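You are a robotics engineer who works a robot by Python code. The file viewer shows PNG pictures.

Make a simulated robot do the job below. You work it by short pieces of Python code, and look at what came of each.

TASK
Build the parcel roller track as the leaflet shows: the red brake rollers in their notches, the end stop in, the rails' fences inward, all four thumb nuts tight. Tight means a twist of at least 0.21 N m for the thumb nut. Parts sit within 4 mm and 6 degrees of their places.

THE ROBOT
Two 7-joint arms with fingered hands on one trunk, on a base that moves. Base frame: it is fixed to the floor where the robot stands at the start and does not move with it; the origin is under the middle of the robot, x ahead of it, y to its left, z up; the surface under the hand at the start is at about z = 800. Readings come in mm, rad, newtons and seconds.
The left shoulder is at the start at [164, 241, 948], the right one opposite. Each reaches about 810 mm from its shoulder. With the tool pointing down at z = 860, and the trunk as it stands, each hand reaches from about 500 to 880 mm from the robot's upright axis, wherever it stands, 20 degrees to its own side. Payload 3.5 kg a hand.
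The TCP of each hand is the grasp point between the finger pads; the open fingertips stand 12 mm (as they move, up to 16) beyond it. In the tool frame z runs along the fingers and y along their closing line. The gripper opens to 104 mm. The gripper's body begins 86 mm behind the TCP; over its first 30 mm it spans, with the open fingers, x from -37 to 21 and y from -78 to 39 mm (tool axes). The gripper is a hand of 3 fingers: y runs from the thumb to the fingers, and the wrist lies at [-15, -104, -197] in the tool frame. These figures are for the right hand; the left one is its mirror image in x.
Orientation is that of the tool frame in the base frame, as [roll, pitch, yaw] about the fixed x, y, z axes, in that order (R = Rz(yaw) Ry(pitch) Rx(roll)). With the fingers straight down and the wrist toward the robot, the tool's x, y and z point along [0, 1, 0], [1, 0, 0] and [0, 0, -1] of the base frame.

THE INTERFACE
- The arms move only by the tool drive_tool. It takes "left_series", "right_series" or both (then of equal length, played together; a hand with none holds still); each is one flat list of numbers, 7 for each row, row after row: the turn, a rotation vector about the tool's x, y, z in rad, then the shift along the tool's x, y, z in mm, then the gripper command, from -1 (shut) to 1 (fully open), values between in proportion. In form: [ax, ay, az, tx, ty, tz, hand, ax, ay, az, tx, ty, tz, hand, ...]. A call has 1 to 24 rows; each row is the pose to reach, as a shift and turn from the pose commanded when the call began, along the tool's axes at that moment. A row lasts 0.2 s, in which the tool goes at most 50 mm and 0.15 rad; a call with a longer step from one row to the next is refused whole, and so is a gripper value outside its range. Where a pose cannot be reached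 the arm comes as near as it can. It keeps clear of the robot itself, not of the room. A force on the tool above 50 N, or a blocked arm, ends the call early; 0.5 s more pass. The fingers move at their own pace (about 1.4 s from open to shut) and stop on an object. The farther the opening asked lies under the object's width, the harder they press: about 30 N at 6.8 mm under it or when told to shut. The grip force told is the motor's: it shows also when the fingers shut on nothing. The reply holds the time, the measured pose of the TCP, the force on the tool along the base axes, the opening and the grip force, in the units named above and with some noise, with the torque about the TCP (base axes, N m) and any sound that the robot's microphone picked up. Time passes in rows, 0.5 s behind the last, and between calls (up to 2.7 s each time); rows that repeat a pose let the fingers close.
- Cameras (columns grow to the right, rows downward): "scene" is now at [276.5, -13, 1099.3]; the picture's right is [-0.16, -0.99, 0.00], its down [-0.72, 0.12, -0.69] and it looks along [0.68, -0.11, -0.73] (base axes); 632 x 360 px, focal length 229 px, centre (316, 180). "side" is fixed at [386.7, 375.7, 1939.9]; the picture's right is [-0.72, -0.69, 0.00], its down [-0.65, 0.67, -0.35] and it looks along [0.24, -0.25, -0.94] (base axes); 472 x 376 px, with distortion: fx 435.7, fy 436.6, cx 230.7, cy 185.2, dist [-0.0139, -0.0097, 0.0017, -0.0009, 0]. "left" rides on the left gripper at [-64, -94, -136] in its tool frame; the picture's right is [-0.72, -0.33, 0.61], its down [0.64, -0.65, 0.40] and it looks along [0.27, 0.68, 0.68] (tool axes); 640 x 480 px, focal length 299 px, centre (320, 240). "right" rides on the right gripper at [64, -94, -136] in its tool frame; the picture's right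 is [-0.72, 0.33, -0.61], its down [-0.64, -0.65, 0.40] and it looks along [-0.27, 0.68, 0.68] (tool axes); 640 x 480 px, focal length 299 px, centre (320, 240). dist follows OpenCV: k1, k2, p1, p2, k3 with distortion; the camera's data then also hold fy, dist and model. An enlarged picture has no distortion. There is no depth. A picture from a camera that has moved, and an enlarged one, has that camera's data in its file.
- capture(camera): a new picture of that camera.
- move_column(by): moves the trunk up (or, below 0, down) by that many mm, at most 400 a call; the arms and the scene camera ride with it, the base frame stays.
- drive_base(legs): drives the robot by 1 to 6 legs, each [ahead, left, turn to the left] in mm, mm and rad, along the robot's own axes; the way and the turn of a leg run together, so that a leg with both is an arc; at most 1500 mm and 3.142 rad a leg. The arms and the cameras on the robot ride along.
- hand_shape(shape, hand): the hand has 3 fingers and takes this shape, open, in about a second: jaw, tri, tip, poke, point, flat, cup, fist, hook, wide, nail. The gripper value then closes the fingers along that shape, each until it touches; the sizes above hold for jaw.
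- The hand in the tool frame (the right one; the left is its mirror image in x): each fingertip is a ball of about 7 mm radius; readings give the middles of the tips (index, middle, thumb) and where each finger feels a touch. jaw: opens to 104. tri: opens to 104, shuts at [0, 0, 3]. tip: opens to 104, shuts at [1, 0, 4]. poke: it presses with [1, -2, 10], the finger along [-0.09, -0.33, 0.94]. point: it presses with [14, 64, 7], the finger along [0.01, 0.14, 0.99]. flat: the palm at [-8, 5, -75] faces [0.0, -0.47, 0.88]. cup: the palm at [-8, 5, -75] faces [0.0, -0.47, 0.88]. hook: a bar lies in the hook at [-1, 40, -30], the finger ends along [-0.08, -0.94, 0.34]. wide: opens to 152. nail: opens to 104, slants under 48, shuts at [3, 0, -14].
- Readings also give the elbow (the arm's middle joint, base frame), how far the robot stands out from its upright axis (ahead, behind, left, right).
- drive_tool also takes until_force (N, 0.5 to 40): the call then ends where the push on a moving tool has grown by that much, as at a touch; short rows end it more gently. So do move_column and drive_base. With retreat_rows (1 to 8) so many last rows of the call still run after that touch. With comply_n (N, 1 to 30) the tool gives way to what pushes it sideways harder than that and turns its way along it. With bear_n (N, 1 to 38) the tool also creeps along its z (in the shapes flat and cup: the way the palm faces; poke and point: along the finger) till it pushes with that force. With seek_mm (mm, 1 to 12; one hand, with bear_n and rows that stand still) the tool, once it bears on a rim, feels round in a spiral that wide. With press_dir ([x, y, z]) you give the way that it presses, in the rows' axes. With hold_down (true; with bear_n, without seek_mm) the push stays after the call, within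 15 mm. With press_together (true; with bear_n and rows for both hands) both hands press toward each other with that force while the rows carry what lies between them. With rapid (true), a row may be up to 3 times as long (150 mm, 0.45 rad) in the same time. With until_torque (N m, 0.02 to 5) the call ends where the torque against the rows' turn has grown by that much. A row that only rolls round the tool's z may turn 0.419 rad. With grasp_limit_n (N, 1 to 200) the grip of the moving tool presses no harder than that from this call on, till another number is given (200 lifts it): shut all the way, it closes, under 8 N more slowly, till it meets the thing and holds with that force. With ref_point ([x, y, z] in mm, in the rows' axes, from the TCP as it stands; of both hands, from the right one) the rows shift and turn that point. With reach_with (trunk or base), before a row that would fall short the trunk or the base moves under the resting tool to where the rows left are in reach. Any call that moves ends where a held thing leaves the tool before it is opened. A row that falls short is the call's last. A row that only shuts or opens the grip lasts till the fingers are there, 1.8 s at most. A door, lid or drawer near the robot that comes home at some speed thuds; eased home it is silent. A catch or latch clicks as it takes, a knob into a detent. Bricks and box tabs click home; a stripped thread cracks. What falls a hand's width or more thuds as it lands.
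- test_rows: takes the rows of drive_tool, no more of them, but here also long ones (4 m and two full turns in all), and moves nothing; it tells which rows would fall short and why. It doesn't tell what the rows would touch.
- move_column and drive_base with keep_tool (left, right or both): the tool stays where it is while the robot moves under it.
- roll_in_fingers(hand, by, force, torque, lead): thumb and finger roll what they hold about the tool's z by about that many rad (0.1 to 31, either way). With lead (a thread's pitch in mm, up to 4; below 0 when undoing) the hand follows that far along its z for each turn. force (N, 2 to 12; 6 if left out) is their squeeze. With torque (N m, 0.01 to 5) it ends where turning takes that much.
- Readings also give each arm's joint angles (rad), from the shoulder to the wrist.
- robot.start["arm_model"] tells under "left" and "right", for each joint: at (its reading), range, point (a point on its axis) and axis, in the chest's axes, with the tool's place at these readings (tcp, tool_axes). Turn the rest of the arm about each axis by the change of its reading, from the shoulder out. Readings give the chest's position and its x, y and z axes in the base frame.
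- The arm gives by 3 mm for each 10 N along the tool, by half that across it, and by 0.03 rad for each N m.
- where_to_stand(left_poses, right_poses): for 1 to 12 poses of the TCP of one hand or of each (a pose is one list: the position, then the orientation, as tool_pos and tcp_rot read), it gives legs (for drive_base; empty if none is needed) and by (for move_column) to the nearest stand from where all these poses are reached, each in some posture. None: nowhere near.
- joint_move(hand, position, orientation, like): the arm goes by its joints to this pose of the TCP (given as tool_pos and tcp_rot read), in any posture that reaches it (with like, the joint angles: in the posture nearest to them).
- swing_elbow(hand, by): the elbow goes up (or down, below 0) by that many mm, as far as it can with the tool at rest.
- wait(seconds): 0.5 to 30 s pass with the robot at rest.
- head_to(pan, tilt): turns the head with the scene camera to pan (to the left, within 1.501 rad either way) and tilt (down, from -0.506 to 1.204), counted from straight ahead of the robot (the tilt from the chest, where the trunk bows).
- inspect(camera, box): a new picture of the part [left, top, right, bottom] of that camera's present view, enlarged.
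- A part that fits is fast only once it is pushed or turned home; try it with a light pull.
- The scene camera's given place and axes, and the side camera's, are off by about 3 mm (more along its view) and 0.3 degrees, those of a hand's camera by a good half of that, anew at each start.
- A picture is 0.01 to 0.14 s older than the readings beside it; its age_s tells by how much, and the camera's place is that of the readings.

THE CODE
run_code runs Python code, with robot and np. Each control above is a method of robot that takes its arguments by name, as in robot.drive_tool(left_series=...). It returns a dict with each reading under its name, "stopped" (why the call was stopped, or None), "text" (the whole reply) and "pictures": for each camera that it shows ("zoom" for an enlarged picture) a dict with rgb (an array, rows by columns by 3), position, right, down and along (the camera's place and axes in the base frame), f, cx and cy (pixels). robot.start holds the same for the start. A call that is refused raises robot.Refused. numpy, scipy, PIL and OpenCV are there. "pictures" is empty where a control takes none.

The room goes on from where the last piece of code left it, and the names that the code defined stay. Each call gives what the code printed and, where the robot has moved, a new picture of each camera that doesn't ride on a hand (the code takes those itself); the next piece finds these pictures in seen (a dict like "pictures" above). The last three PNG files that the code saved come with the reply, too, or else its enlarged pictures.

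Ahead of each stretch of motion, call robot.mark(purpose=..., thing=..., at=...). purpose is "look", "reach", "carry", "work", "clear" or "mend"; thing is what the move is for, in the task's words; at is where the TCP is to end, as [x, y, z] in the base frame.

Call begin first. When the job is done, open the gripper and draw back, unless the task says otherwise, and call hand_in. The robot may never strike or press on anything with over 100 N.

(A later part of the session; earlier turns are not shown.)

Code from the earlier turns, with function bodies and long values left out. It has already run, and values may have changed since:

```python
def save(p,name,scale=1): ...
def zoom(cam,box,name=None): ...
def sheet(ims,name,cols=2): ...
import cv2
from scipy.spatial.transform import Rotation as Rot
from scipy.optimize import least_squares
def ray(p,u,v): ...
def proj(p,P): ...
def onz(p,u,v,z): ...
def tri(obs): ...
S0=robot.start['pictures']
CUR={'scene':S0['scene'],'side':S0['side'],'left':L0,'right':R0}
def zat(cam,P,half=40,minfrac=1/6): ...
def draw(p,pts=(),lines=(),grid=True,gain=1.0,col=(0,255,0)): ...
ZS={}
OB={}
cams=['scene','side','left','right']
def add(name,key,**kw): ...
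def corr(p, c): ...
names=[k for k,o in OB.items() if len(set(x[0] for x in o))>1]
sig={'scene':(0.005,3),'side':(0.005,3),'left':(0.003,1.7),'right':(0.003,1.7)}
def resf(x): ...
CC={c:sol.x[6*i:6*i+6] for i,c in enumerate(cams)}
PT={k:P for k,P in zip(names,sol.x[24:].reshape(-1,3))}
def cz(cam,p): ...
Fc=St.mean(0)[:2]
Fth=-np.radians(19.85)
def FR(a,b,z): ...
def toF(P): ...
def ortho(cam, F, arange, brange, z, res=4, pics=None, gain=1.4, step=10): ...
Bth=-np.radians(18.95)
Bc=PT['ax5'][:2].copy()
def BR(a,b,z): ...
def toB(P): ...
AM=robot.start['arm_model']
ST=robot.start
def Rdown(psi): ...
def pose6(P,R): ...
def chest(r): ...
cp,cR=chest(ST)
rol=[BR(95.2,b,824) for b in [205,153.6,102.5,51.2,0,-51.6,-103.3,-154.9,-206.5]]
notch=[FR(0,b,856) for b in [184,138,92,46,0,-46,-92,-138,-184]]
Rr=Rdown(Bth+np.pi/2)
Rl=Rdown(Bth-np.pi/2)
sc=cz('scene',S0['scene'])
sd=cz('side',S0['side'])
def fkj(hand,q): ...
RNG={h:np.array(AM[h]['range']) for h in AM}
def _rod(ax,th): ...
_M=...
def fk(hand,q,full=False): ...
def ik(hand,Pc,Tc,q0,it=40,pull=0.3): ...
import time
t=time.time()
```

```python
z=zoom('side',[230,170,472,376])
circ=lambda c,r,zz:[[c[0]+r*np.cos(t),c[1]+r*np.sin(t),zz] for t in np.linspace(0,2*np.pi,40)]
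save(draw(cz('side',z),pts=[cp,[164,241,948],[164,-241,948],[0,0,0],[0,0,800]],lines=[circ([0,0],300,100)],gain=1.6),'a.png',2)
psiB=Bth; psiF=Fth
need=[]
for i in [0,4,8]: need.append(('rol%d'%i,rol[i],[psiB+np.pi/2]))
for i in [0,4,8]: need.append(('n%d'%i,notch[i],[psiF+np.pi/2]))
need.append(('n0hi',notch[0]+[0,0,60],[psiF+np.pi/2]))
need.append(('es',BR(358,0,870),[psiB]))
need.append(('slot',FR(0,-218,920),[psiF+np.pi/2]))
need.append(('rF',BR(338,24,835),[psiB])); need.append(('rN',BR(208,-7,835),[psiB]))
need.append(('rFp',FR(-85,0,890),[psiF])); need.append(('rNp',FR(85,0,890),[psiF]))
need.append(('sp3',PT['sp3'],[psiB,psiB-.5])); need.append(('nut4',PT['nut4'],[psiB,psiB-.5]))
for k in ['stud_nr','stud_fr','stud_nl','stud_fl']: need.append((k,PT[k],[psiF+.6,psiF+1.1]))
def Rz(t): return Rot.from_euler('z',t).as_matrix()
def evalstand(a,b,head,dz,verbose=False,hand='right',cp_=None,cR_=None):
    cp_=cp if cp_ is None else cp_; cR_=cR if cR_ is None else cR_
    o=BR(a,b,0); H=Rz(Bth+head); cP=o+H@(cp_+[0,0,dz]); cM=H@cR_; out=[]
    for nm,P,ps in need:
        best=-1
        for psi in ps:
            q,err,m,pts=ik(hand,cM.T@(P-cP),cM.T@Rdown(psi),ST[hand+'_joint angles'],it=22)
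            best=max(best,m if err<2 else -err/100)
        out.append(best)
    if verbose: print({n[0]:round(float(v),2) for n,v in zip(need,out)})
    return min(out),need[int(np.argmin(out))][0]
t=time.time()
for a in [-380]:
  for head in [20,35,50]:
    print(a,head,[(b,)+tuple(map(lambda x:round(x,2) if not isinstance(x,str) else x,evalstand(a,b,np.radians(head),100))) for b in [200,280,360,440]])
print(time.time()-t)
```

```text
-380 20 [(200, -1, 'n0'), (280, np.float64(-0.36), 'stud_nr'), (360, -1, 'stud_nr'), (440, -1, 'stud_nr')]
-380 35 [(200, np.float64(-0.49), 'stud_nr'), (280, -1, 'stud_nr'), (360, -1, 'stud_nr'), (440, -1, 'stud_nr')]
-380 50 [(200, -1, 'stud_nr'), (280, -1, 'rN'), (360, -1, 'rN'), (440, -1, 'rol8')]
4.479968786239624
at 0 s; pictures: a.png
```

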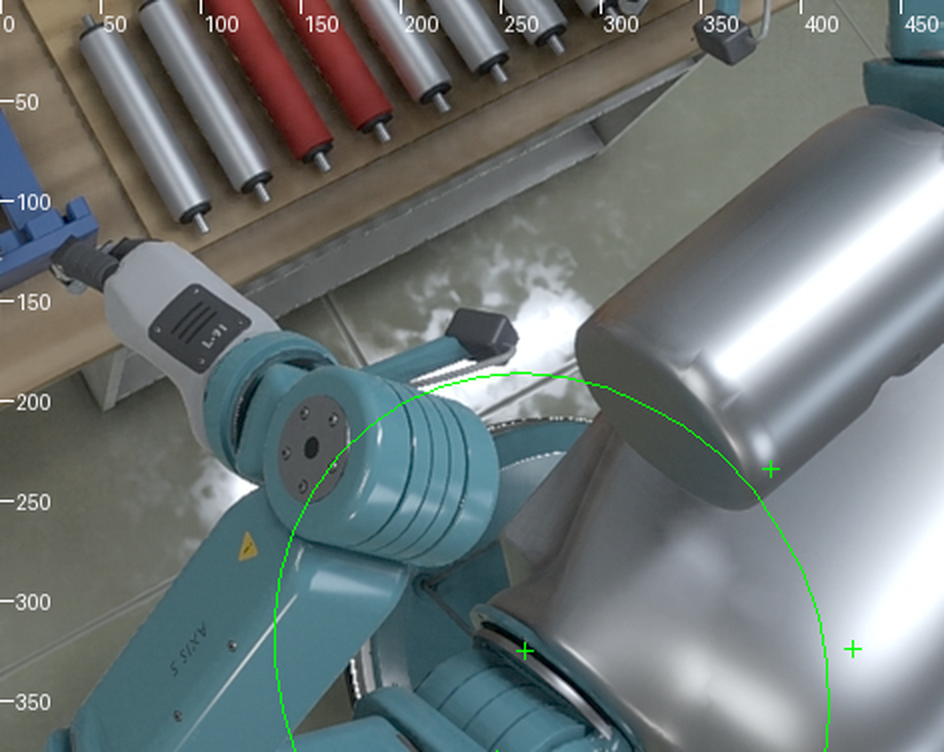

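```python
need=[n for n in need if not n[0].startswith('stud')]
for k in ['stud_nr','stud_fr','stud_nl','stud_fl']: need.append((k,PT[k],[psiF,psiF+.6,psiF+1.1,psiF+1.6]))
for a,b,head in [(-380,213,49),(-350,200,35),(-350,280,35),(-350,280,20),(-350,350,20),(-400,150,40),(-400,220,30),(-350,400,5)]:
    print(a,b,head); evalstand(a,b,np.radians(head),100,True)
```

```text
-380 213 49
{'rol0': -0.32, 'rol4': -0.85, 'rol8': 0.02, 'n0': 0.88, 'n4': 0.4, 'n8': 0.05, 'n0hi': 0.81, 'es': 0.32, 'slot': 0.07, 'rF': 0.29, 'rN': -0.93, 'rFp': 0.25, 'rNp': 0.25, 'sp3': 0.09, 'nut4': 0.19, 'stud_nr': -0.92, 'stud_fr': 0.47, 'stud_nl': 0.8, 'stud_fl': 0.83}
-350 200 35
{'rol0': -0.91, 'rol4': 0.04, 'rol8': 0.06, 'n0': 0.31, 'n4': 0.63, 'n8': 0.11, 'n0hi': 0.29, 'es': 0.46, 'slot': 0.09, 'rF': 0.35, 'rN': -0.34, 'rFp': 0.3, 'rNp': 0.33, 'sp3': 0.22, 'nut4': 0.36, 'stud_nr': 0.04, 'stud_fr': 0.52, 'stud_nl': 0.35, 'stud_fl': 0.37}
-350 280 35
{'rol0': -0.57, 'rol4': -0.06, 'rol8': 0.14, 'n0': 0.63, 'n4': 0.37, 'n8': 0.0, 'n0hi': 0.61, 'es': 0.52, 'slot': 0.03, 'rF': 0.48, 'rN': 0.01, 'rFp': 0.31, 'rNp': 0.3, 'sp3': 0.27, 'nut4': 0.38, 'stud_nr': -0.99, 'stud_fr': 0.42, 'stud_nl': 0.61, 'stud_fl': 0.7}
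-350 280 20
{'rol0': -0.18, 'rol4': 0.3, 'rol8': 0.31, 'n0': 0.1, 'n4': 0.69, 'n8': 0.21, 'n0hi': 0.08, 'es': 0.63, 'slot': 0.2, 'rF': 0.51, 'rN': 0.07, 'rFp': 0.22, 'rNp': 0.39, 'sp3': 0.6, 'nut4': 0.74, 'stud_nr': 0.01, 'stud_fr': 0.65, 'stud_nl': 0.17, 'stud_fl': 0.13}
-350 350 20
{'rol0': 0.01, 'rol4': 0.37, 'rol8': 0.14, 'n0': 0.39, 'n4': 0.47, 'n8': 0.14, 'n0hi': 0.38, 'es': 0.76, 'slot': 0.16, 'rF': 0.62, 'rN': 0.24, 'rFp': 0.33, 'rNp': 0.37, 'sp3': 0.67, 'nut4': 0.79, 'stud_nr': -0.71, 'stud_fr': 0.57, 'stud_nl': 0.4, 'stud_fl': 0.45}
-400 150 40
{'rol0': -0.04, 'rol4': 0.14, 'rol8': 0.08, 'n0': -0.08, 'n4': 0.86, 'n8': 0.3, 'n0hi': -0.14, 'es': 0.61, 'slot': 0.27, 'rF': 0.5, 'rN': 0.03, 'rFp': 0.29, 'rNp': 0.36, 'sp3': 0.28, 'nut4': 0.42, 'stud_nr': 0.16, 'stud_fr': 0.75, 'stud_nl': 0.36, 'stud_fl': -0.22}
-400 220 30
{'rol0': 0.05, 'rol4': 0.33, 'rol8': 0.32, 'n0': 0.09, 'n4': 0.83, 'n8': 0.33, 'n0hi': 0.02, 'es': 0.71, 'slot': 0.31, 'rF': 0.6, 'rN': 0.13, 'rFp': 0.31, 'rNp': 0.39, 'sp3': 0.51, 'nut4': 0.65, 'stud_nr': 0.09, 'stud_fr': 0.78, 'stud_nl': 0.29, 'stud_fl': -0.08}
-350 400 5
{'rol0': 0.2, 'rol4': 0.63, 'rol8': 0.13, 'n0': 0.09, 'n4': 0.67, 'n8': 0.35, 'n0hi': 0.08, 'es': 0.9, 'slot': 0.36, 'rF': 0.84, 'rN': 0.39, 'rFp': 0.25, 'rNp': 0.44, 'sp3': 1.07, 'nut4': 1.08, 'stud_nr': 0.03, 'stud_fr': 0.69, 'stud_nl': 0.17, 'stud_fl': 0.11}
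at 0 s; pictures: none, as the robot has not moved
```

```python
S=dict(robot.start)
def upd(r,show=True,hand='right'):
    global S
    for k,v in r.items():
        if k!='pictures': S[k]=v
    if show:
        print('t',r.get('time'),'stop:',r.get('stopped'),'| pos',r[hand+'_tool_pos'],'rot',r[hand+'_tcp_rot'],'F',r[hand+'_ft_force'],'T',r[hand+'_wrist_torque'],'w',r[hand+'_grip_width'],'gf',r[hand+'_finger_force'])
    return r
def cur(hand='right'):
    return np.array(S[hand+'_tool_pos'],float),Rot.from_euler('xyz',S[hand+'_tcp_rot']).as_matrix()
def mark(purpose,thing,at): robot.mark(purpose=purpose,thing=thing,at=[float(round(x,1)) for x in at])
mark('reach','grey rollers',np.array(S['right_tool_pos'])+[0,0,110])
r=upd(robot.move_column(by=110)); print(r['text'])
```

```text
t 2.0 stop: None | pos [452.5, -139.5, 1155.7] rot [-3.139, 0.0, 1.572] F [-0.9, 0.9, -0.4] T [0.04, 0.0, 0.02] w 103.7 gf 0.2
time: 2.0
left_tool_pos: [449.0, 223.2, 1220.7]
left_tcp_rot: [-3.137, 0.002, 1.572]
left_ft_force: [0.2, 0.5, -0.8]
left_wrist_torque: [0.0, -0.02, 0.03]
left_grip_width: 103.9
left_finger_force: 0.1
left_shape: jaw
left_fingertips: [[-6.1, 57.7, 3.0], [11.0, 58.3, 4.5], [0.4, -58.5, 1.8]]
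left_joint angles: [2.557, 0.764, -1.175, 1.702, 1.691, -2.005, 0.974]
left_elbow: [285.6, 430.1, 1222.7]
right_tool_pos: [452.5, -139.5, 1155.7]
right_tcp_rot: [-3.139, 0.0, 1.572]
right_ft_force: [-0.9, 0.9, -0.4]
right_wrist_torque: [0.04, 0.0, 0.02]
right_grip_width: 103.7
right_finger_force: 0.2
right_shape: jaw
right_fingertips: [[6.3, 58.7, 3.5], [-11.0, 58.9, 4.3], [-0.1, -58.1, 1.8]]
right_joint angles: [2.342, 0.592, -1.07, 1.901, 1.595, -2.009, 1.285]
right_elbow: [340.8, -387.5, 1199.3]
trunk travel left (down, up): [-160.0, 594.0]
robot x, y, heading: [-0.6, 2.9, 0.003]
stands out: [528.0, 240.0, 504.0, 459.0]
chest position: [96.9, 1.4, 1064.0]
chest axes: [[0.9639, 0.0, -0.2664], [0.0, 1.0, 0.0], [0.2664, 0.0, 0.9639]]
head pan, tilt: [-0.162, 0.815]
at 2 s; pictures: scene, side
```

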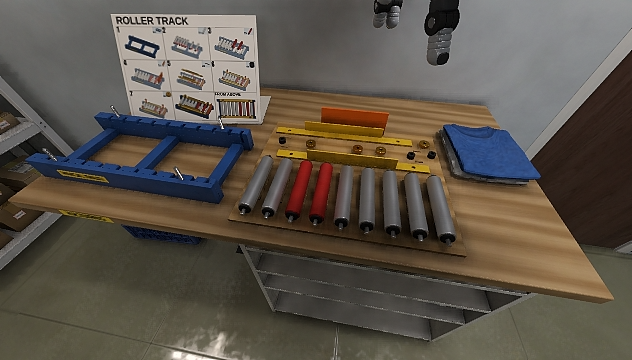

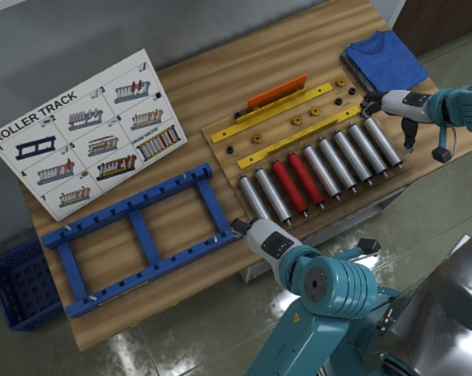

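```python
cp,cR=chest(S)
CUR['scene']=seen['scene']; CUR['side']=seen['side']
items={}
for i in range(9): items['r%d'%(i+1)]=(rol[i],[psiB+np.pi/2])
for i in range(9): items['n%d'%(i+1)]=(notch[i]+[0,0,20],[psiF+np.pi/2])
for n in need: 
    if not (n[0].startswith('rol') or n[0] in('n0','n4','n8','n0hi')): items[n[0]]=(n[1],n[2])
for k in ['sp1','sp4','nut1','nut2']: items[k]=(PT[k],[psiB,psiB+.8])
seeds=[np.array(ST['right_joint angles']),np.array([1.2,.6,-.5,1.6,1.2,-1.2,.5])]
def margin(a,b,head,key,hand='right'):
    o=BR(a,b,0); H=Rz(Bth+np.radians(head)); cP=o+H@cp; cM=H@cR
    P,ps=items[key]; best=-1
    for psi in ps:
        q,err,m,pts=ik(hand,cM.T@(P-cP),cM.T@Rdown(psi),seeds[0],it=20)
        ext=np.linalg.norm(pts[5]-pts[1])
        best=max(best,min(m,(545-ext)/100) if err<2 else -err/100)
    return best
t=time.time()
keys=['r9','r7','r6','r5','r2','r1','n9','n7','n5','n3','n1']
print(keys)
for a in [-330,-390]:
  for head in [0,15,30]:
    for b in [200,280,360,440]:
        print(a,head,b,np.array([margin(a,b,head,k) for k in keys]))
print(time.time()-t)
```

```text
['r9', 'r7', 'r6', 'r5', 'r2', 'r1', 'n9', 'n7', 'n5', 'n3', 'n1']
-330 0 200 [ 0.64  0.54  0.45  0.39  0.41  0.48  0.52  0.2  -1.   -1.   -1.  ]
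-330 0 280 [ 0.47  0.68  0.6   0.49  0.36  0.38  0.74  0.48  0.16 -1.   -1.  ]
-330 0 360 [ 0.04  0.52  0.63  0.67  0.39  0.36  0.6   0.73  0.44  0.11 -1.  ]
-330 0 440 [-0.3   0.22  0.46  0.57  0.5   0.42  0.54  0.63  0.69  0.4   0.05]
-330 15 200 [ 0.56  0.41  0.29  0.21  0.15  0.2   0.6   0.63  0.31 -0.72 -1.  ]
-330 15 280 [ 0.38  0.6   0.49  0.36  0.14  0.13  0.43  0.64  0.59  0.21 -1.  ]
-330 15 360 [0.03 0.43 0.55 0.58 0.21 0.15 0.32 0.45 0.68 0.55 0.1 ]
-330 15 440 [-0.37  0.24  0.37  0.49  0.37  0.26  0.3   0.34  0.48  0.72  0.51]
-330 30 200 [ 0.2   0.18  0.23  0.14 -0.22 -0.12  0.32  0.57  0.75  0.23 -0.27]
-330 30 280 [ 0.21  0.18  0.17  0.2   0.01 -0.18  0.17  0.35  0.61  0.71  0.12]
-330 30 360 [-0.23  0.25  0.2   0.17  0.16  0.05  0.12  0.2   0.38  0.66  0.67]
-330 30 440 [-0.49 -0.01  0.2   0.23  0.19  0.23  0.15  0.12  0.22  0.42  0.7 ]
-390 0 200 [ 0.54  0.7   0.7   0.64  0.67  0.74  0.43 -0.12 -1.   -1.   -1.  ]
-390 0 280 [ 0.23  0.58  0.66  0.72  0.62  0.64  0.69  0.35 -0.21 -1.   -1.  ]
-390 0 360 [-0.34  0.38  0.53  0.62  0.65  0.62  0.78  0.65  0.28 -0.41 -1.  ]
-390 0 440 [-0.64 -0.17  0.19  0.48  0.71  0.68  0.72  0.79  0.61  0.2  -0.9 ]
-390 15 200 [ 0.58  0.63  0.52  0.44  0.38  0.43  0.85  0.57 -0.08 -0.86 -1.  ]
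-390 15 280 [ 0.35  0.63  0.66  0.58  0.37  0.37  0.67  0.85  0.48 -0.18 -1.  ]
-390 15 360 [-0.28  0.45  0.57  0.65  0.44  0.39  0.57  0.7   0.81  0.39 -0.27]
-390 15 440 [-0.69 -0.1   0.31  0.5   0.59  0.49  0.55  0.59  0.73  0.78  0.3 ]
-390 30 200 [ 0.38  0.39  0.44  0.34  0.18  0.2   0.54  0.78  0.62 -0.1  -0.79]
-390 30 280 [ 0.2   0.38  0.37  0.4   0.23  0.19  0.41  0.57  0.82  0.52 -0.21]
-390 30 360 [-0.09  0.26  0.37  0.37  0.36  0.27  0.35  0.43  0.6   0.87  0.42]
-390 30 440 [-0.99 -0.28  0.16  0.31  0.4   0.42  0.38  0.36  0.45  0.63  0.91]
3.5996265411376953
at 2 s; pictures: none, as the robot has not moved
```

```python
keys=list(items.keys())
for st in [(-370,260,19),(-370,280,15),(-360,420,19),(-350,400,19),(-350,440,14),(-340,380,19)]:
    print(st,{k:round(float(margin(*st,k)),2) for k in keys})
```

```text
(-370, 260, 19) {'r1': 0.24, 'r2': 0.24, 'r3': 0.27, 'r4': 0.34, 'r5': 0.43, 'r6': 0.56, 'r7': 0.62, 'r8': 0.51, 'r9': 0.39, 'n1': -0.78, 'n2': -0.5, 'n3': -0.01, 'n4': 0.34, 'n5': 0.62, 'n6': 0.77, 'n7': 0.76, 'n8': 0.64, 'n9': 0.54, 'es': 0.88, 'slot': 0.51, 'rF': 0.79, 'rN': 0.26, 'rFp': 0.21, 'rNp': 0.21, 'sp3': 0.86, 'nut4': 0.72, 'stud_nr': 0.26, 'stud_fr': 0.8, 'stud_nl': -0.02, 'stud_fl': -1.0, 'sp1': 0.67, 'sp4': 0.83, 'nut1': 0.65, 'nut2': 0.83}
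(-370, 280, 15) {'r1': 0.29, 'r2': 0.29, 'r3': 0.33, 'r4': 0.4, 'r5': 0.5, 'r6': 0.63, 'r7': 0.64, 'r8': 0.51, 'r9': 0.39, 'n1': -0.87, 'n2': -0.76, 'n3': -0.04, 'n4': 0.3, 'n5': 0.57, 'n6': 0.72, 'n7': 0.8, 'n8': 0.68, 'n9': 0.59, 'es': 0.86, 'slot': 0.55, 'rF': 0.86, 'rN': 0.32, 'rFp': 0.18, 'rNp': 0.18, 'sp3': 0.82, 'nut4': 0.57, 'stud_nr': 0.29, 'stud_fr': 0.85, 'stud_nl': -0.27, 'stud_fl': -1.0, 'sp1': 0.73, 'sp4': 0.85, 'nut1': 0.72, 'nut2': 0.91}
(-360, 420, 19) {'r1': 0.31, 'r2': 0.41, 'r3': 0.54, 'r4': 0.58, 'r5': 0.49, 'r6': 0.37, 'r7': 0.21, 'r8': -0.23, 'r9': -0.25, 'n1': 0.54, 'n2': 0.7, 'n3': 0.81, 'n4': 0.67, 'n5': 0.56, 'n6': 0.48, 'n7': 0.41, 'n8': 0.38, 'n9': 0.36, 'es': 0.53, 'slot': 0.39, 'rF': 0.81, 'rN': 0.57, 'rFp': 0.24, 'rNp': 0.43, 'sp3': -0.03, 'nut4': -0.2, 'stud_nr': 0.01, 'stud_fr': 0.72, 'stud_nl': 0.6, 'stud_fl': 0.45, 'sp1': 0.71, 'sp4': 0.93, 'nut1': 0.85, 'nut2': 0.77}
(-350, 400, 19) {'r1': 0.24, 'r2': 0.33, 'r3': 0.45, 'r4': 0.56, 'r5': 0.53, 'r6': 0.41, 'r7': 0.3, 'r8': -0.01, 'r9': -0.07, 'n1': 0.47, 'n2': 0.64, 'n3': 0.79, 'n4': 0.69, 'n5': 0.57, 'n6': 0.47, 'n7': 0.4, 'n8': 0.35, 'n9': 0.32, 'es': 0.71, 'slot': 0.34, 'rF': 0.91, 'rN': 0.48, 'rFp': 0.3, 'rNp': 0.43, 'sp3': 0.17, 'nut4': 0.01, 'stud_nr': -0.09, 'stud_fr': 0.74, 'stud_nl': 0.53, 'stud_fl': 0.37, 'sp1': 0.64, 'sp4': 0.85, 'nut1': 0.76, 'nut2': 0.74}
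(-350, 440, 14) {'r1': 0.34, 'r2': 0.45, 'r3': 0.58, 'r4': 0.63, 'r5': 0.51, 'r6': 0.39, 'r7': 0.14, 'r8': -0.3, 'r9': -0.44, 'n1': 0.47, 'n2': 0.62, 'n3': 0.77, 'n4': 0.69, 'n5': 0.58, 'n6': 0.5, 'n7': 0.44, 'n8': 0.4, 'n9': 0.39, 'es': 0.44, 'slot': 0.43, 'rF': 0.73, 'rN': 0.61, 'rFp': 0.24, 'rNp': 0.45, 'sp3': -0.12, 'nut4': -0.28, 'stud_nr': 0.03, 'stud_fr': 0.69, 'stud_nl': 0.54, 'stud_fl': 0.44, 'sp1': 0.75, 'sp4': 0.89, 'nut1': 0.9, 'nut2': 0.87}
(-340, 380, 19) {'r1': 0.18, 'r2': 0.26, 'r3': 0.37, 'r4': 0.51, 'r5': 0.51, 'r6': 0.45, 'r7': 0.34, 'r8': 0.22, 'r9': -0.23, 'n1': 0.38, 'n2': 0.57, 'n3': 0.73, 'n4': 0.71, 'n5': 0.58, 'n6': 0.47, 'n7': 0.38, 'n8': 0.32, 'n9': 0.29, 'es': 0.89, 'slot': 0.3, 'rF': 0.82, 'rN': 0.39, 'rFp': 0.36, 'rNp': 0.43, 'sp3': 0.39, 'nut4': 0.22, 'stud_nr': -0.19, 'stud_fr': 0.74, 'stud_nl': 0.46, 'stud_fl': 0.27, 'sp1': 0.57, 'sp4': 0.78, 'nut1': 0.68, 'nut2': 0.76}
at 2 s; pictures: none, as the robot has not moved
```

```python
def goto_stand(a,b,purpose,thing,**kw):
    x,y,h=S['robot x, y, heading']; T=BR(a,b,0); d=Rz(-h)@(T-[x,y,0])
    mark(purpose,thing,cur()[0]+(T-[x,y,0]))
    r=upd(robot.drive_base(legs=[[float(d[0]),float(d[1]),0.0]],**kw)); print(d,S['robot x, y, heading'],T); return r
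r=goto_stand(-375,260,'reach','grey rollers'); print(r['text'])
```

```text
t 4.5 stop: None | pos [619.8, 125.0, 1156.6] rot [-3.141, 0.0, 1.571] F [-0.1, -0.6, 0.8] T [0.02, -0.04, 0.0] w 103.7 gf 0.0
[170.57 265.25   0.  ] [167.3, 262.1, -0.0] [169.17 268.66   0.  ]
time: 4.5
left_tool_pos: [617.7, 488.0, 1221.6]
left_tcp_rot: [-3.139, 0.002, 1.57]
left_ft_force: [-0.2, 0.1, 1.0]
left_wrist_torque: [0.01, 0.01, 0.01]
left_grip_width: 103.9
left_finger_force: 0.1
left_shape: jaw
left_fingertips: [[-6.1, 57.7, 3.0], [11.0, 58.3, 4.5], [0.4, -58.5, 1.8]]
left_joint angles: [2.557, 0.764, -1.173, 1.7, 1.691, -2.005, 0.974]
left_elbow: [453.4, 694.2, 1223.4]
right_tool_pos: [619.8, 125.0, 1156.6]
right_tcp_rot: [-3.141, 0.0, 1.571]
right_ft_force: [-0.1, -0.6, 0.8]
right_wrist_torque: [0.02, -0.04, 0.0]
right_grip_width: 103.7
right_finger_force: 0.0
right_shape: jaw
right_fingertips: [[6.3, 58.7, 3.5], [-11.0, 58.9, 4.3], [-0.1, -58.1, 1.8]]
right_joint angles: [2.342, 0.592, -1.07, 1.904, 1.595, -2.007, 1.288]
right_elbow: [507.4, -122.1, 1198.4]
trunk travel left (down, up): [-160.0, 594.0]
robot x, y, heading: [167.3, 262.1, -0.0]
stands out: [528.0, 240.0, 504.0, 459.0]
chest position: [264.7, 264.3, 1066.2]
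chest axes: [[0.964, -0.0014, -0.266], [0.0014, 1.0, 0.0], [0.266, -0.0004, 0.964]]
head pan, tilt: [-0.162, 0.815]
at 4 s; pictures: scene, side
```

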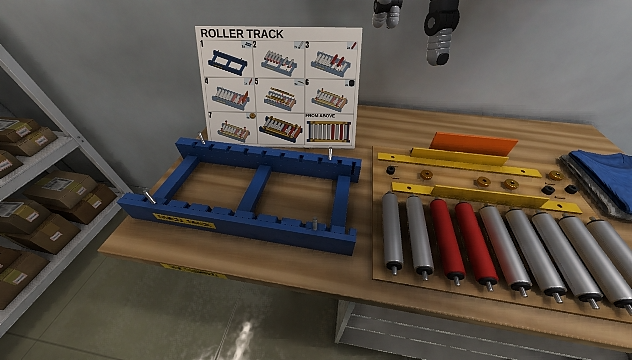

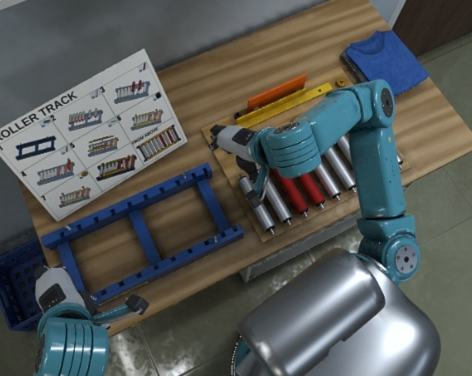

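```python
def refresh(cs=('scene','left','right')):
    for c in cs: CUR[c]=robot.capture(camera=c)['pictures'][c]
refresh()
sheet([CUR['left'],CUR['right']],'c.png')
keysA=['stud_nr','stud_fr','stud_nl','stud_fl','hN_l','nut3']
Z2={}
for k in keysA: Z2[k,'scene']=zat('scene',PT[k],25)
sheet([draw(cz('scene',Z2[k,'scene']),pts=list(PT.values()),gain=1.4,col=(255,0,0)) for k in keysA],'a.png')
lst=[('stud_nr','left'),('stud_fr','left'),('stud_fr','right'),('hF_l','right')]
for k,c in lst: Z2[k,c]=zat(c,PT[k],25)
sheet([draw(cz(c,Z2[k,c]),pts=list(PT.values()),gain=1.4,col=(255,0,0)) for k,c in lst],'b.png')
```

```text
at 4 s; pictures: c.png, a.png, b.png
```

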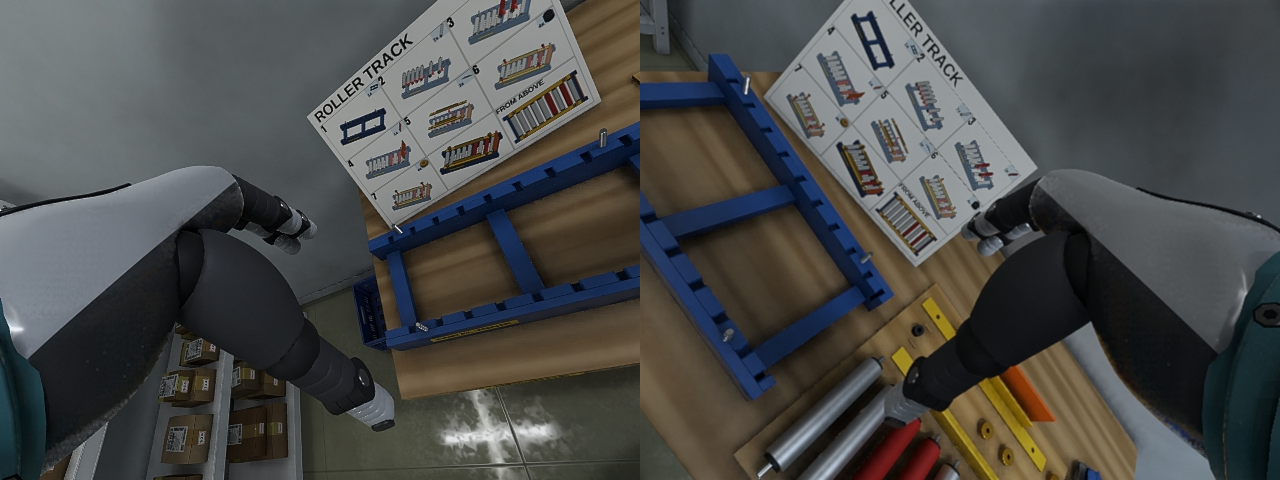

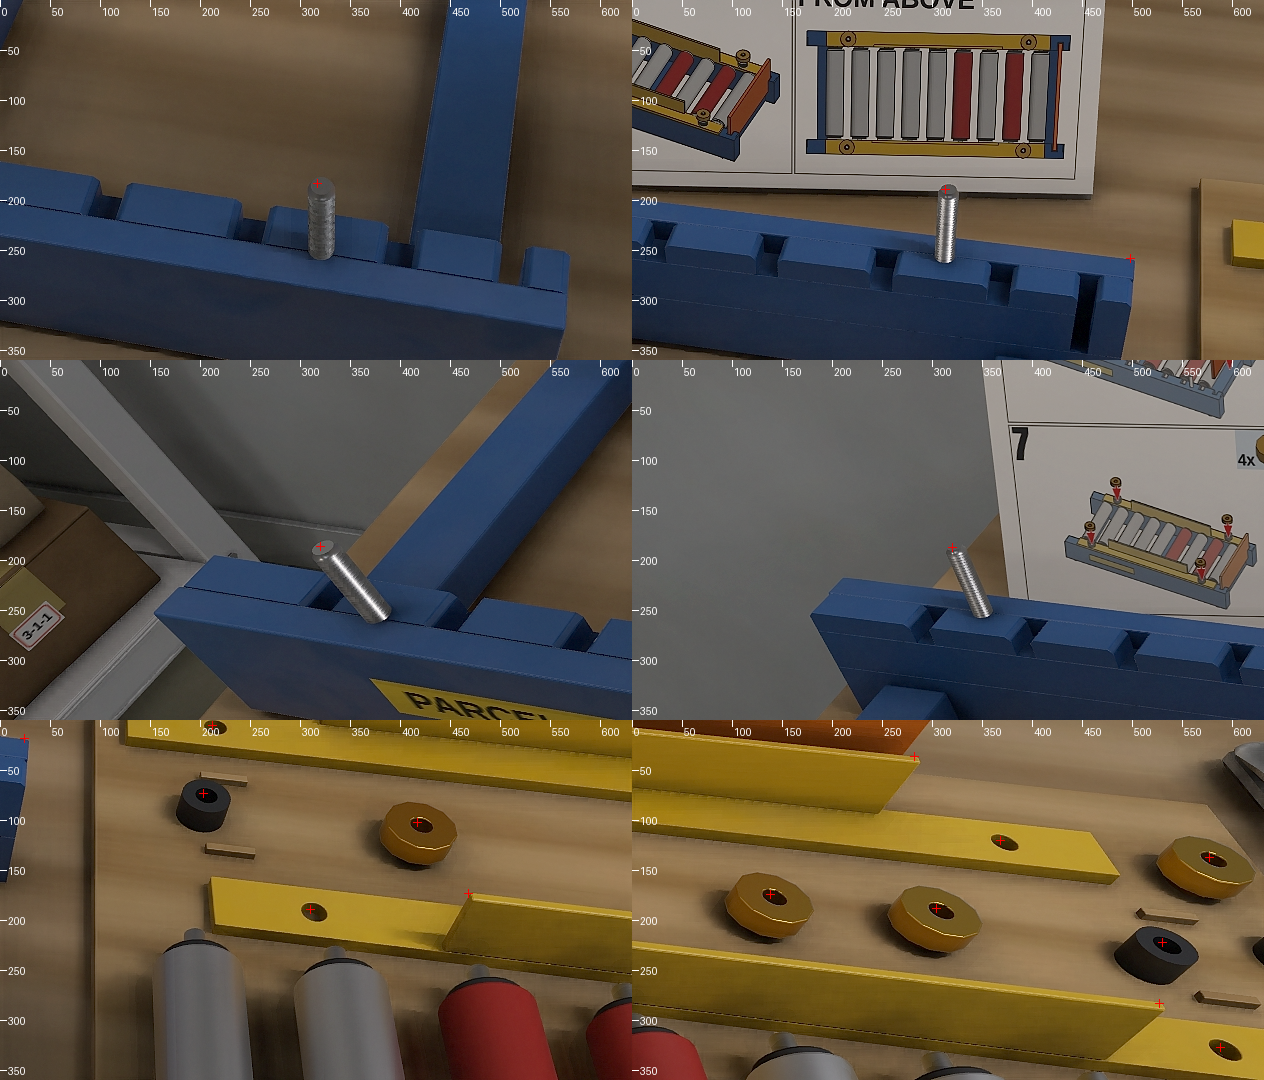

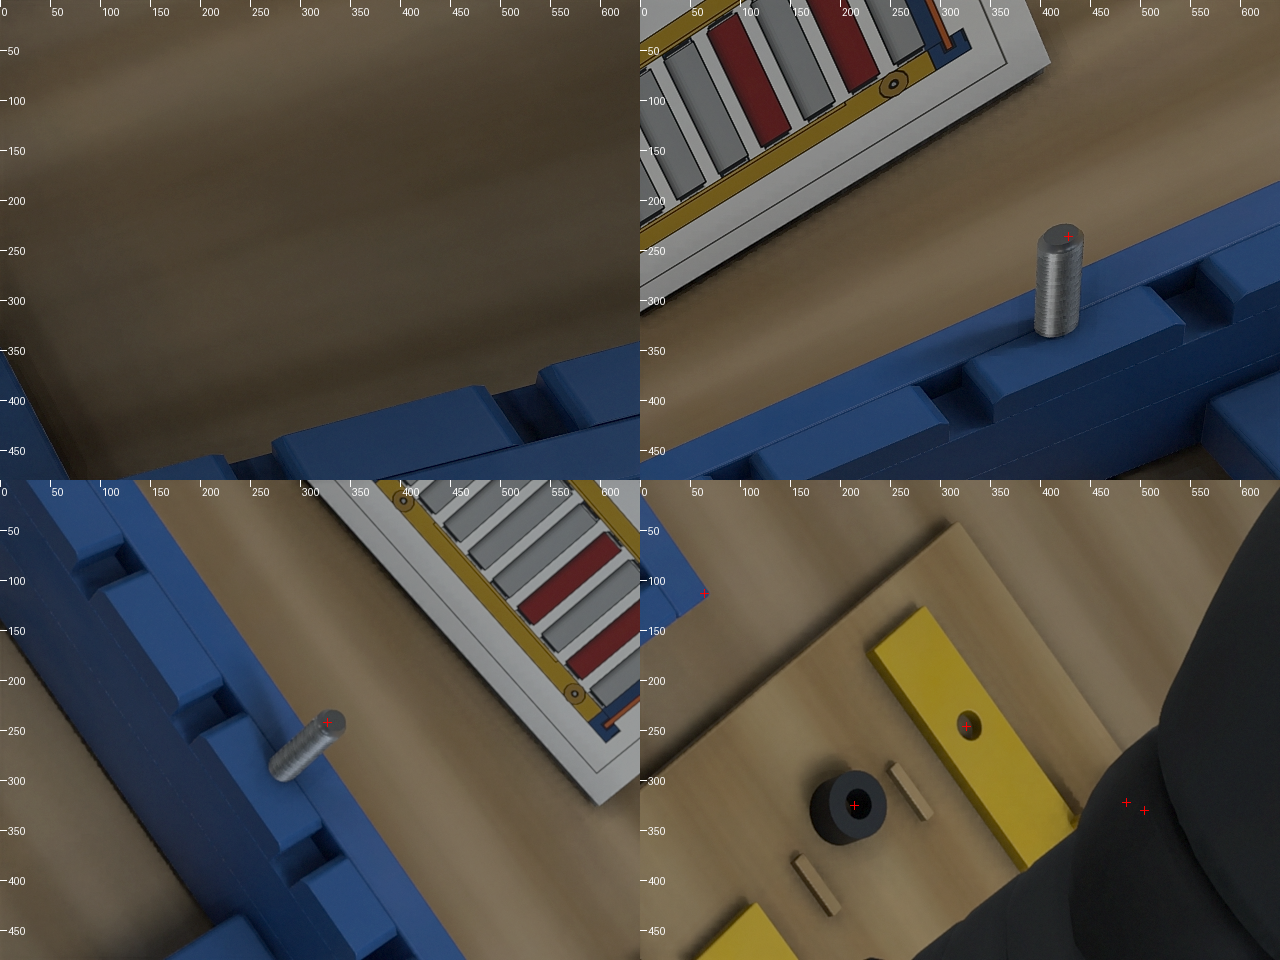

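```python
def addp(name,cam,p,u,v): OB.setdefault(name,[]).append((cam,p,u,v))
addp('stud_nr','scene',Z2['stud_nr','scene'],321,186.5)
addp('stud_fr','scene',Z2['stud_fr','scene'],316,190.5)
addp('fc_fr','scene',Z2['stud_fr','scene'],503,260)
addp('stud_nl','scene',Z2['stud_nl','scene'],323,187.5)
addp('stud_fl','scene',Z2['stud_fl','scene'],323,191)
p=Z2['hN_l','scene']
for k,u,v in [('hN_l',314,191.5),('sp1',207,75.5),('nut1',421.5,104.5)]: addp(k,'scene',p,u,v)
p=Z2['nut3','scene']
for k,u,v in [('nut2',142.5,176.5),('nut3',309.5,190.5),('sp2',534.5,224),('nut4',582,139),('hF_r',372.5,122.5),('hN_r',593,329.5)]: addp(k,'scene',p,u,v)
addp('stud_fr','left',Z2['stud_fr','left'],422,237)
addp('stud_fr','right',Z2['stud_fr','right'],332,243.5)
p=Z2['hF_l','right']
addp('hF_l','right',p,329,245.5); addp('sp1','right',p,218.5,324)
def bundle(show=True,skip=()):
    global CC,names
    names=[k for k,o in OB.items() if len(o)>1 and k not in skip and np.ptp([x[1]['position'] for x in o],axis=0).max()>50]
    X0=np.array([PT[k] if k in PT else tri([x[1:] for x in OB[k]])[0] for k in names])
    def resf(x):
        C={c:x[6*i:6*i+6] for i,c in enumerate(cams)}; X=x[24:].reshape(-1,3); r=[]; cache={}
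        for k,P in zip(names,X):
            for c,p,u,v in OB[k]:
                if id(p) not in cache: cache[id(p)]=corr(p,C[c])
                r+=list((proj(cache[id(p)],P)-[u+.5,v+.5])/(max(1.0,p['f']*0.0007)))
        for c in cams:
            r+=list(C[c][:3]/sig[c][0])+list(C[c][3:]/(sig[c][1]*np.array([1,1,1.5])))
        for grp in (['stud_nr','stud_fr','stud_fl','stud_nl'],['nut1','nut2','nut3','nut4'],['sp1','sp2','sp3'],['hF_l','hF_r','hN_l','hN_r'],['ax1','ax2','ax3','ax5','ax6','ax7','ax8']):
            z=np.array([X[names.index(g),2] for g in grp if g in names]); r+=list((z-z.mean())/0.2)
        return np.array(r)
    sol=least_squares(resf,np.r_[np.concatenate([CC[c] for c in cams]),X0.ravel()],x_scale=np.r_[np.tile([.005]*3+[3]*3,4),np.ones(X0.size)],loss='soft_l1',max_nfev=25)
    CC={c:sol.x[6*i:6*i+6] for i,c in enumerate(cams)}
    for c in cams: print(c,np.degrees(CC[c][:3]),CC[c][3:])
    for k,P in zip(names,sol.x[24:].reshape(-1,3)):
        if show: print(k,P,'d',P-PT.get(k,P),[round(float(np.linalg.norm(proj(corr(p,CC[c]),P)-[u+.5,v+.5])),1) for c,p,u,v in OB[k]])
        PT[k]=P
bundle()
def fitF():
    global Fc,Fth
    St=np.array([PT[k] for k in ['stud_nr','stud_fr','stud_nl','stud_fl']]); Fc=St.mean(0)[:2]
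    ub=(St[2]+St[3]-St[0]-St[1])[:2]; ua=(St[1]+St[3]-St[0]-St[2])[:2]
    Fth=-(0.74*np.arctan2(ub[0],ub[1])+0.26*np.arctan2(-ua[1],ua[0]))
    print('F',Fc,np.degrees(Fth),np.linalg.norm(ub)/2,np.linalg.norm(ua)/2,np.degrees(np.arctan2(ub[0],ub[1])),np.degrees(np.arctan2(-ua[1],ua[0])))
fitF()
print(np.linalg.norm(PT['hF_l']-PT['hF_r']),np.linalg.norm(PT['hN_l']-PT['hN_r']))
```

```text
scene [ 0.25  0.17 -0.13] [-2.15 -1.16 -3.25]
side [ 0.22 -0.16  0.09] [ 0.33 -0.12 -0.97]
left [-0.05  0.02  0.17] [ 1.42 -1.88  1.43]
right [ 0.23 -0.08  0.11] [-1.46  0.01 -2.25]
stud_nr [595.94 217.91 894.47] d [-0.6  -0.42  0.95] [0.4, 0.8, 0.7, 1.0]
stud_fr [776.89 152.83 894.41] d [-0.12  0.1   0.89] [2.4, 2.2, 1.7, 1.9, 0.9, 5.2, 1.5]
stud_fl [884.79 455.37 894.46] d [-1.64 -1.03  1.01] [0.8, 3.8, 0.6, 1.2]
stud_nl [705.66 521.23 894.46] d [-0.53 -1.09  0.96] [0.4, 0.1]
sp1 [759.66  -3.74 821.99] d [-1.31  0.26  1.82] [0.2, 0.5, 0.3, 0.5, 1.1, 4.2]
nut1 [726.7  -82.57 824.25] d [-1.58  0.68  2.01] [0.6, 0.3, 0.3, 0.2, 0.4, 0.3]
hF_l [807.29 -28.82 815.67] d [-1.28  0.38  1.81] [0.3, 0.7, 0.9, 0.3, 2.9]
hN_l [695.67 -23.92 815.73] d [-1.28  0.42  1.86] [0.3, 0.4, 0.7, 0.1, 0.2]
nut2 [ 682.62 -206.61  824.28] d [-1.49  1.32  2.05] [0.4, 0.2, 0.7, 0.4, 0.5]
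nut3 [ 664.91 -266.52  824.26] d [-1.66  1.76  2.05] [0.4, 0.8, 0.7, 0.3, 0.0]
nut4 [ 672.43 -398.38  824.28] d [-1.53  2.34  2.05] [0.1, 0.6, 0.2]
sp2 [ 636.58 -342.42  822.03] d [-1.15  2.    1.88] [0.4, 0.5, 0.4]
sp3 [ 629.85 -399.08  822.01] d [-1.12  2.37  1.86] [0.1, 0.6]
hF_r [ 701.71 -333.34  815.75] d [-1.55  1.86  1.89] [0.6, 0.1, 0.5]
hN_r [ 592.19 -328.85  815.72] d [-1.04  2.07  1.87] [0.1, 0.3, 0.0]
ax1 [505.7   94.71 824.9 ] d [-0.67 -0.02  2.07] [2.0, 0.4, 0.9, 0.2]
ax2 [489.    46.21 824.93] d [-0.68  0.14  2.11] [0.6, 1.5, 0.7, 0.2]
ax3 [472.36  -1.9  824.9 ] d [-0.75  0.28  2.09] [0.3, 1.7]
ax5 [438.95 -97.86 824.96] d [-0.46  1.17  2.09] [1.1, 1.2, 0.8]
ax6 [ 422.1  -146.49  824.93] d [-0.46  1.49  2.09] [0.3, 1.2, 0.0]
ax7 [ 405.29 -195.21  824.93] d [-0.44  1.73  2.1 ] [1.9, 0.6, 1.5]
ax8 [ 389.27 -243.38  824.92] d [-0.17  2.22  2.09] [0.4, 1.3]
bc1 [512.39 128.35 808.35] d [-0.66 -0.27  1.97] [2.0, 0.3, 1.8]
es_l [ 807.57 -127.73  884.66] d [-1.45  0.63  1.51] [0.7, 1.7, 1.1, 1.2]
es_r [ 744.08 -305.33  885.34] d [-1.68  1.78  1.73] [0.0, 0.0]
fF_l [802.84 -77.22 845.08] d [-1.81  0.58  1.84] [1.4, 0.7, 0.3, 0.4]
fF_r [ 727.3  -292.78  846.2 ] d [-1.67  1.66  1.99] [0.2, 0.8]
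fN_l [670.59 -64.51 845.39] d [-1.04  0.53  1.59] [0.4, 2.0, 0.7, 0.2]
fN_r [ 595.87 -280.39  846.55] d [-1.05  1.72  1.75] [0.1, 0.6]
fc_fr [762.88  78.94 861.18] d [-1.63 -0.12  1.83] [0.5, 1.0, 0.5, 1.0]
F [740.82 336.83] -19.817091616058256 321.8772503553636 191.5722859313555 19.759117965721423 19.98209354394001
322.29742337750116 322.0055565557257
at 4 s; pictures: none, as the robot has not moved
```

```python
zr=PT['ax5'][2]
def fitB():
    global Bc,Bth,rol,zr
    zr=np.mean([PT[k][2] for k in ['ax1','ax2','ax5','ax6','ax7']])
    PT['ax4']=onz(cz('scene',ZS[6,'scene']),606.5,302.5,zr); PT['ax9']=onz(cz('scene',ZS[7,'scene']),614.5,291.5,zr)
    A=np.array([PT['ax%d'%i] for i in range(1,10)]); Bc=A.mean(0)[:2]
    d=np.linalg.svd(A[:,:2]-Bc)[2][0]; d*=np.sign(d[1]); Bth=-np.arctan2(d[0],d[1])
    rol=[BR(95.0,toB(a)[1],zr) for a in A]
    print('B',Bc,np.degrees(Bth),np.array([toB(a) for a in A]).T)
fitB()
def G(w): return float(np.clip(2*w/104-1,-1,1))
def plan(P0,R0,g0,wps,v=42,w=0.125,ease=(1.5,2.0),nmin=1):
    """wps: dicts P,R,g,r(corner radius),s(speed factor on the leg to it). returns list of (P,R,g)"""
    Ps=[np.array(P0,float)];Rs=[R0];gs=[g0];rs=[0];ss=[]
    for q in wps:
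        Ps.append(np.array(q.get('P',Ps[-1]),float));Rs.append(q.get('R',Rs[-1]));gs.append(q.get('g',gs[-1]));rs.append(q.get('r',0));ss.append(q.get('s',1.0))
    # unwrap rotations as vectors relative to the middle one
    Rm=Rot.from_matrix(np.array([Rs[0],Rs[-1]])).mean().as_matrix()
    X=np.array([np.r_[P,Rot.from_matrix(R@Rm.T).as_rotvec(),g,0] for P,R,g in zip(Ps,Rs,gs)])
    def ln(d): return max(np.linalg.norm(d[:3]),np.linalg.norm(d[3:6])*v/w,1e-6)
    L=[ln(X[i+1]-X[i]) for i in range(len(X)-1)]
    pts=[X[0]];sp=[];last=X[0]
    for i in range(1,len(X)):
        if i<len(X)-1 and rs[i]>0:
            f0=min(rs[i]/L[i-1],0.5 if rs[i-1]>0 else 0.9); f1=min(rs[i]/L[i],0.5 if rs[i+1]>0 and i+1<len(X)-1 else 0.9)
            a=X[i]+(X[i-1]-X[i])*f0; b=X[i]+(X[i+1]-X[i])*f1
            for t in np.linspace(0,1,21)[1:]: pts.append(last+(a-last)*t); sp.append(ss[i-1])
            for t in np.linspace(0,1,21)[1:]: pts.append((1-t)**2*a+2*t*(1-t)*X[i]+t*t*b); sp.append(ss[i-1]*(1-t)+ss[i]*t)
            last=b
        else:
            for t in np.linspace(0,1,21)[1:]: pts.append(last+(X[i]-last)*t); sp.append(ss[i-1])
            last=X[i]
    pts=np.array(pts); T=np.r_[0,np.cumsum([ln(pts[i+1]-pts[i])/(v*sp[i]) for i in range(len(sp))])]
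    tot=T[-1]; e0,e1=ease
    N=max(nmin,int(np.ceil(tot+(e0+e1)/2)))
    tt=np.linspace(0,N,N*50+1); vel=np.minimum(1,np.minimum((tt+1e-3)/max(e0,1e-3),(N-tt+1e-3)/max(e1,1e-3)))
    s=np.r_[0,np.cumsum((vel[1:]+vel[:-1])/2)]; s=s/s[-1]*tot
    out=[]
    for k in range(1,N+1):
        x=np.array([np.interp(s[k*50],T,pts[:,j]) for j in range(7)])
        out.append((x[:3],Rot.from_rotvec(x[3:6]).as_matrix()@Rm,float(np.clip(x[6],-1,1))))
    return out
def rows_of(path,P0,R0):
    o=[]
    for P,R,g in path: o+=list(Rot.from_matrix(R0.T@R).as_rotvec())+list(R0.T@(P-P0))+[g]
    return [round(float(x),5) for x in o]
GC={'right':1.0,'left':1.0}
def go(wps,hand='right',test=False,hold=0,v=42,w=0.125,ease=(1.5,2.0),nmin=1,show=True,start=None,**kw):
    P0,R0=cur(hand) if start is None else start
    path=plan(P0,R0,GC[hand],wps,v,w,ease,nmin); path+= [path[-1]]*hold
    if len(path)>24: raise Exception('too many rows %d'%len(path))
    rows=rows_of(path,P0,R0)
    if test:
        r=robot.test_rows(**{hand+'_series':rows}); print(len(path),'rows:',r['text']); return path
    r=upd(robot.drive_tool(**{hand+'_series':rows},**kw),show,hand); GC[hand]=path[-1][2]
    P,R=cur(hand)
    if show: print('  n',len(path),'err',P-path[-1][0],'mrad',1000*Rot.from_matrix(R@path[-1][1].T).as_rotvec(),'elbow',S[hand+'_elbow'],'q',S[hand+'_joint angles'])
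    return r
UP=np.array([0,0,1.])
Rr=Rdown(Bth+np.pi/2)
wp=[dict(P=rol[8]+130*UP+[10,25,0],R=Rr,g=G(40),r=90),dict(P=rol[8]+50*UP,s=.8)]
path=go(wp,test=True)
print(np.array([p[0] for p in path]))
```

```text
B [438.97 -98.41] -19.031741583506918 [[   0.11    0.13    0.1    -0.12   -0.19   -0.27   -0.27    0.29    0.22]
 [ 204.32  153.03  102.12   51.25    0.51  -50.96 -102.49 -153.26 -204.52]
 [ 824.9   824.93  824.9   824.93  824.96  824.93  824.93  824.92  824.93]]
16 rows: every row is in reach
right fingertips at the last pose, as now bent (base frame): [[474.0, -266.0, 872.0], [490.0, -270.0, 871.0], [441.0, -378.0, 873.0]]
[[ 615.66  113.16 1150.95]
 [ 604.3    80.65 1135.44]
 [ 591.91   45.19 1118.53]
 [ 579.52    9.73 1101.61]
 [ 567.13  -25.72 1084.7 ]
 [ 554.74  -61.18 1067.78]
 [ 542.35  -96.63 1050.87]
 [ 529.96 -132.09 1033.95]
 [ 517.57 -167.54 1017.04]
 [ 505.18 -203.   1000.12]
 [ 493.01 -237.8   982.62]
 [ 482.17 -268.45  961.11]
 [ 473.24 -293.25  935.15]
 [ 466.58 -311.21  905.85]
 [ 463.06 -320.28  882.75]
 [ 462.08 -322.73  874.93]]
at 4 s; pictures: scene, side
```

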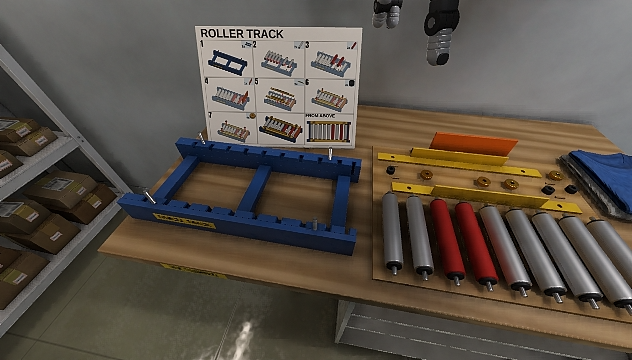

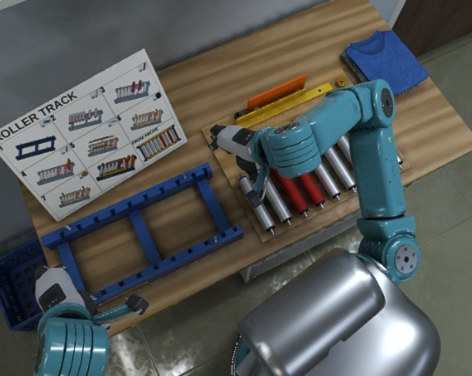

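```python
mark('reach','grey roller',rol[8]+3*UP)
r=go(wp)
print(S['right_fingertips'],S['chest position'])
refresh()
def rolmodel(C,d,n=None):
    d=np.array(d)/np.linalg.norm(d); e=np.cross(UP,d); e/=np.linalg.norm(e); f=np.cross(d,e)
    t=np.linspace(0,2*np.pi,33)[:,None]; L=[]
    for s,rad in [(-95,4),(-81,13),(-77,16),(77,16),(81,13),(95,4)]: L.append(C+s*d+rad*(np.cos(t)*e+np.sin(t)*f))
    return L
aB=BR(1,0,0)-BR(0,0,0)
L=sum([rolmodel(c,aB) for c in rol[5:]],[])
Z3={'a':zat('right',PT['ax9']+[10,25,0],55),'b':zat('scene',cur()[0]+[0,0,-10],70)}
sheet([draw(cz('right',CUR['right']),lines=L,gain=1.4),draw(cz('right',Z3['a']),lines=L,gain=1.4),draw(cz('scene',Z3['b']),gain=1.4)],'a.png')
```

```text
t 8.1 stop: None | pos [461.9, -320.7, 872.9] rot [3.14, 0.002, 2.805] F [-0.6, 0.5, -0.4] T [-0.02, 0.02, 0.02] w 41.3 gf 0.1
  n 16 err [-0.18  2.03 -2.03] mrad [ 0.85 -2.41 -4.42] elbow [209.8, -269.2, 1044.0] q [2.032, 1.911, -1.635, 1.422, 2.14, -1.747, -1.632]
[[6.1, 27.2, 3.9], [-10.9, 27.0, 3.6], [0.0, -28.0, 2.4]] [264.0, 265.7, 1064.6]
at 8 s; pictures: scene, side, a.png
```

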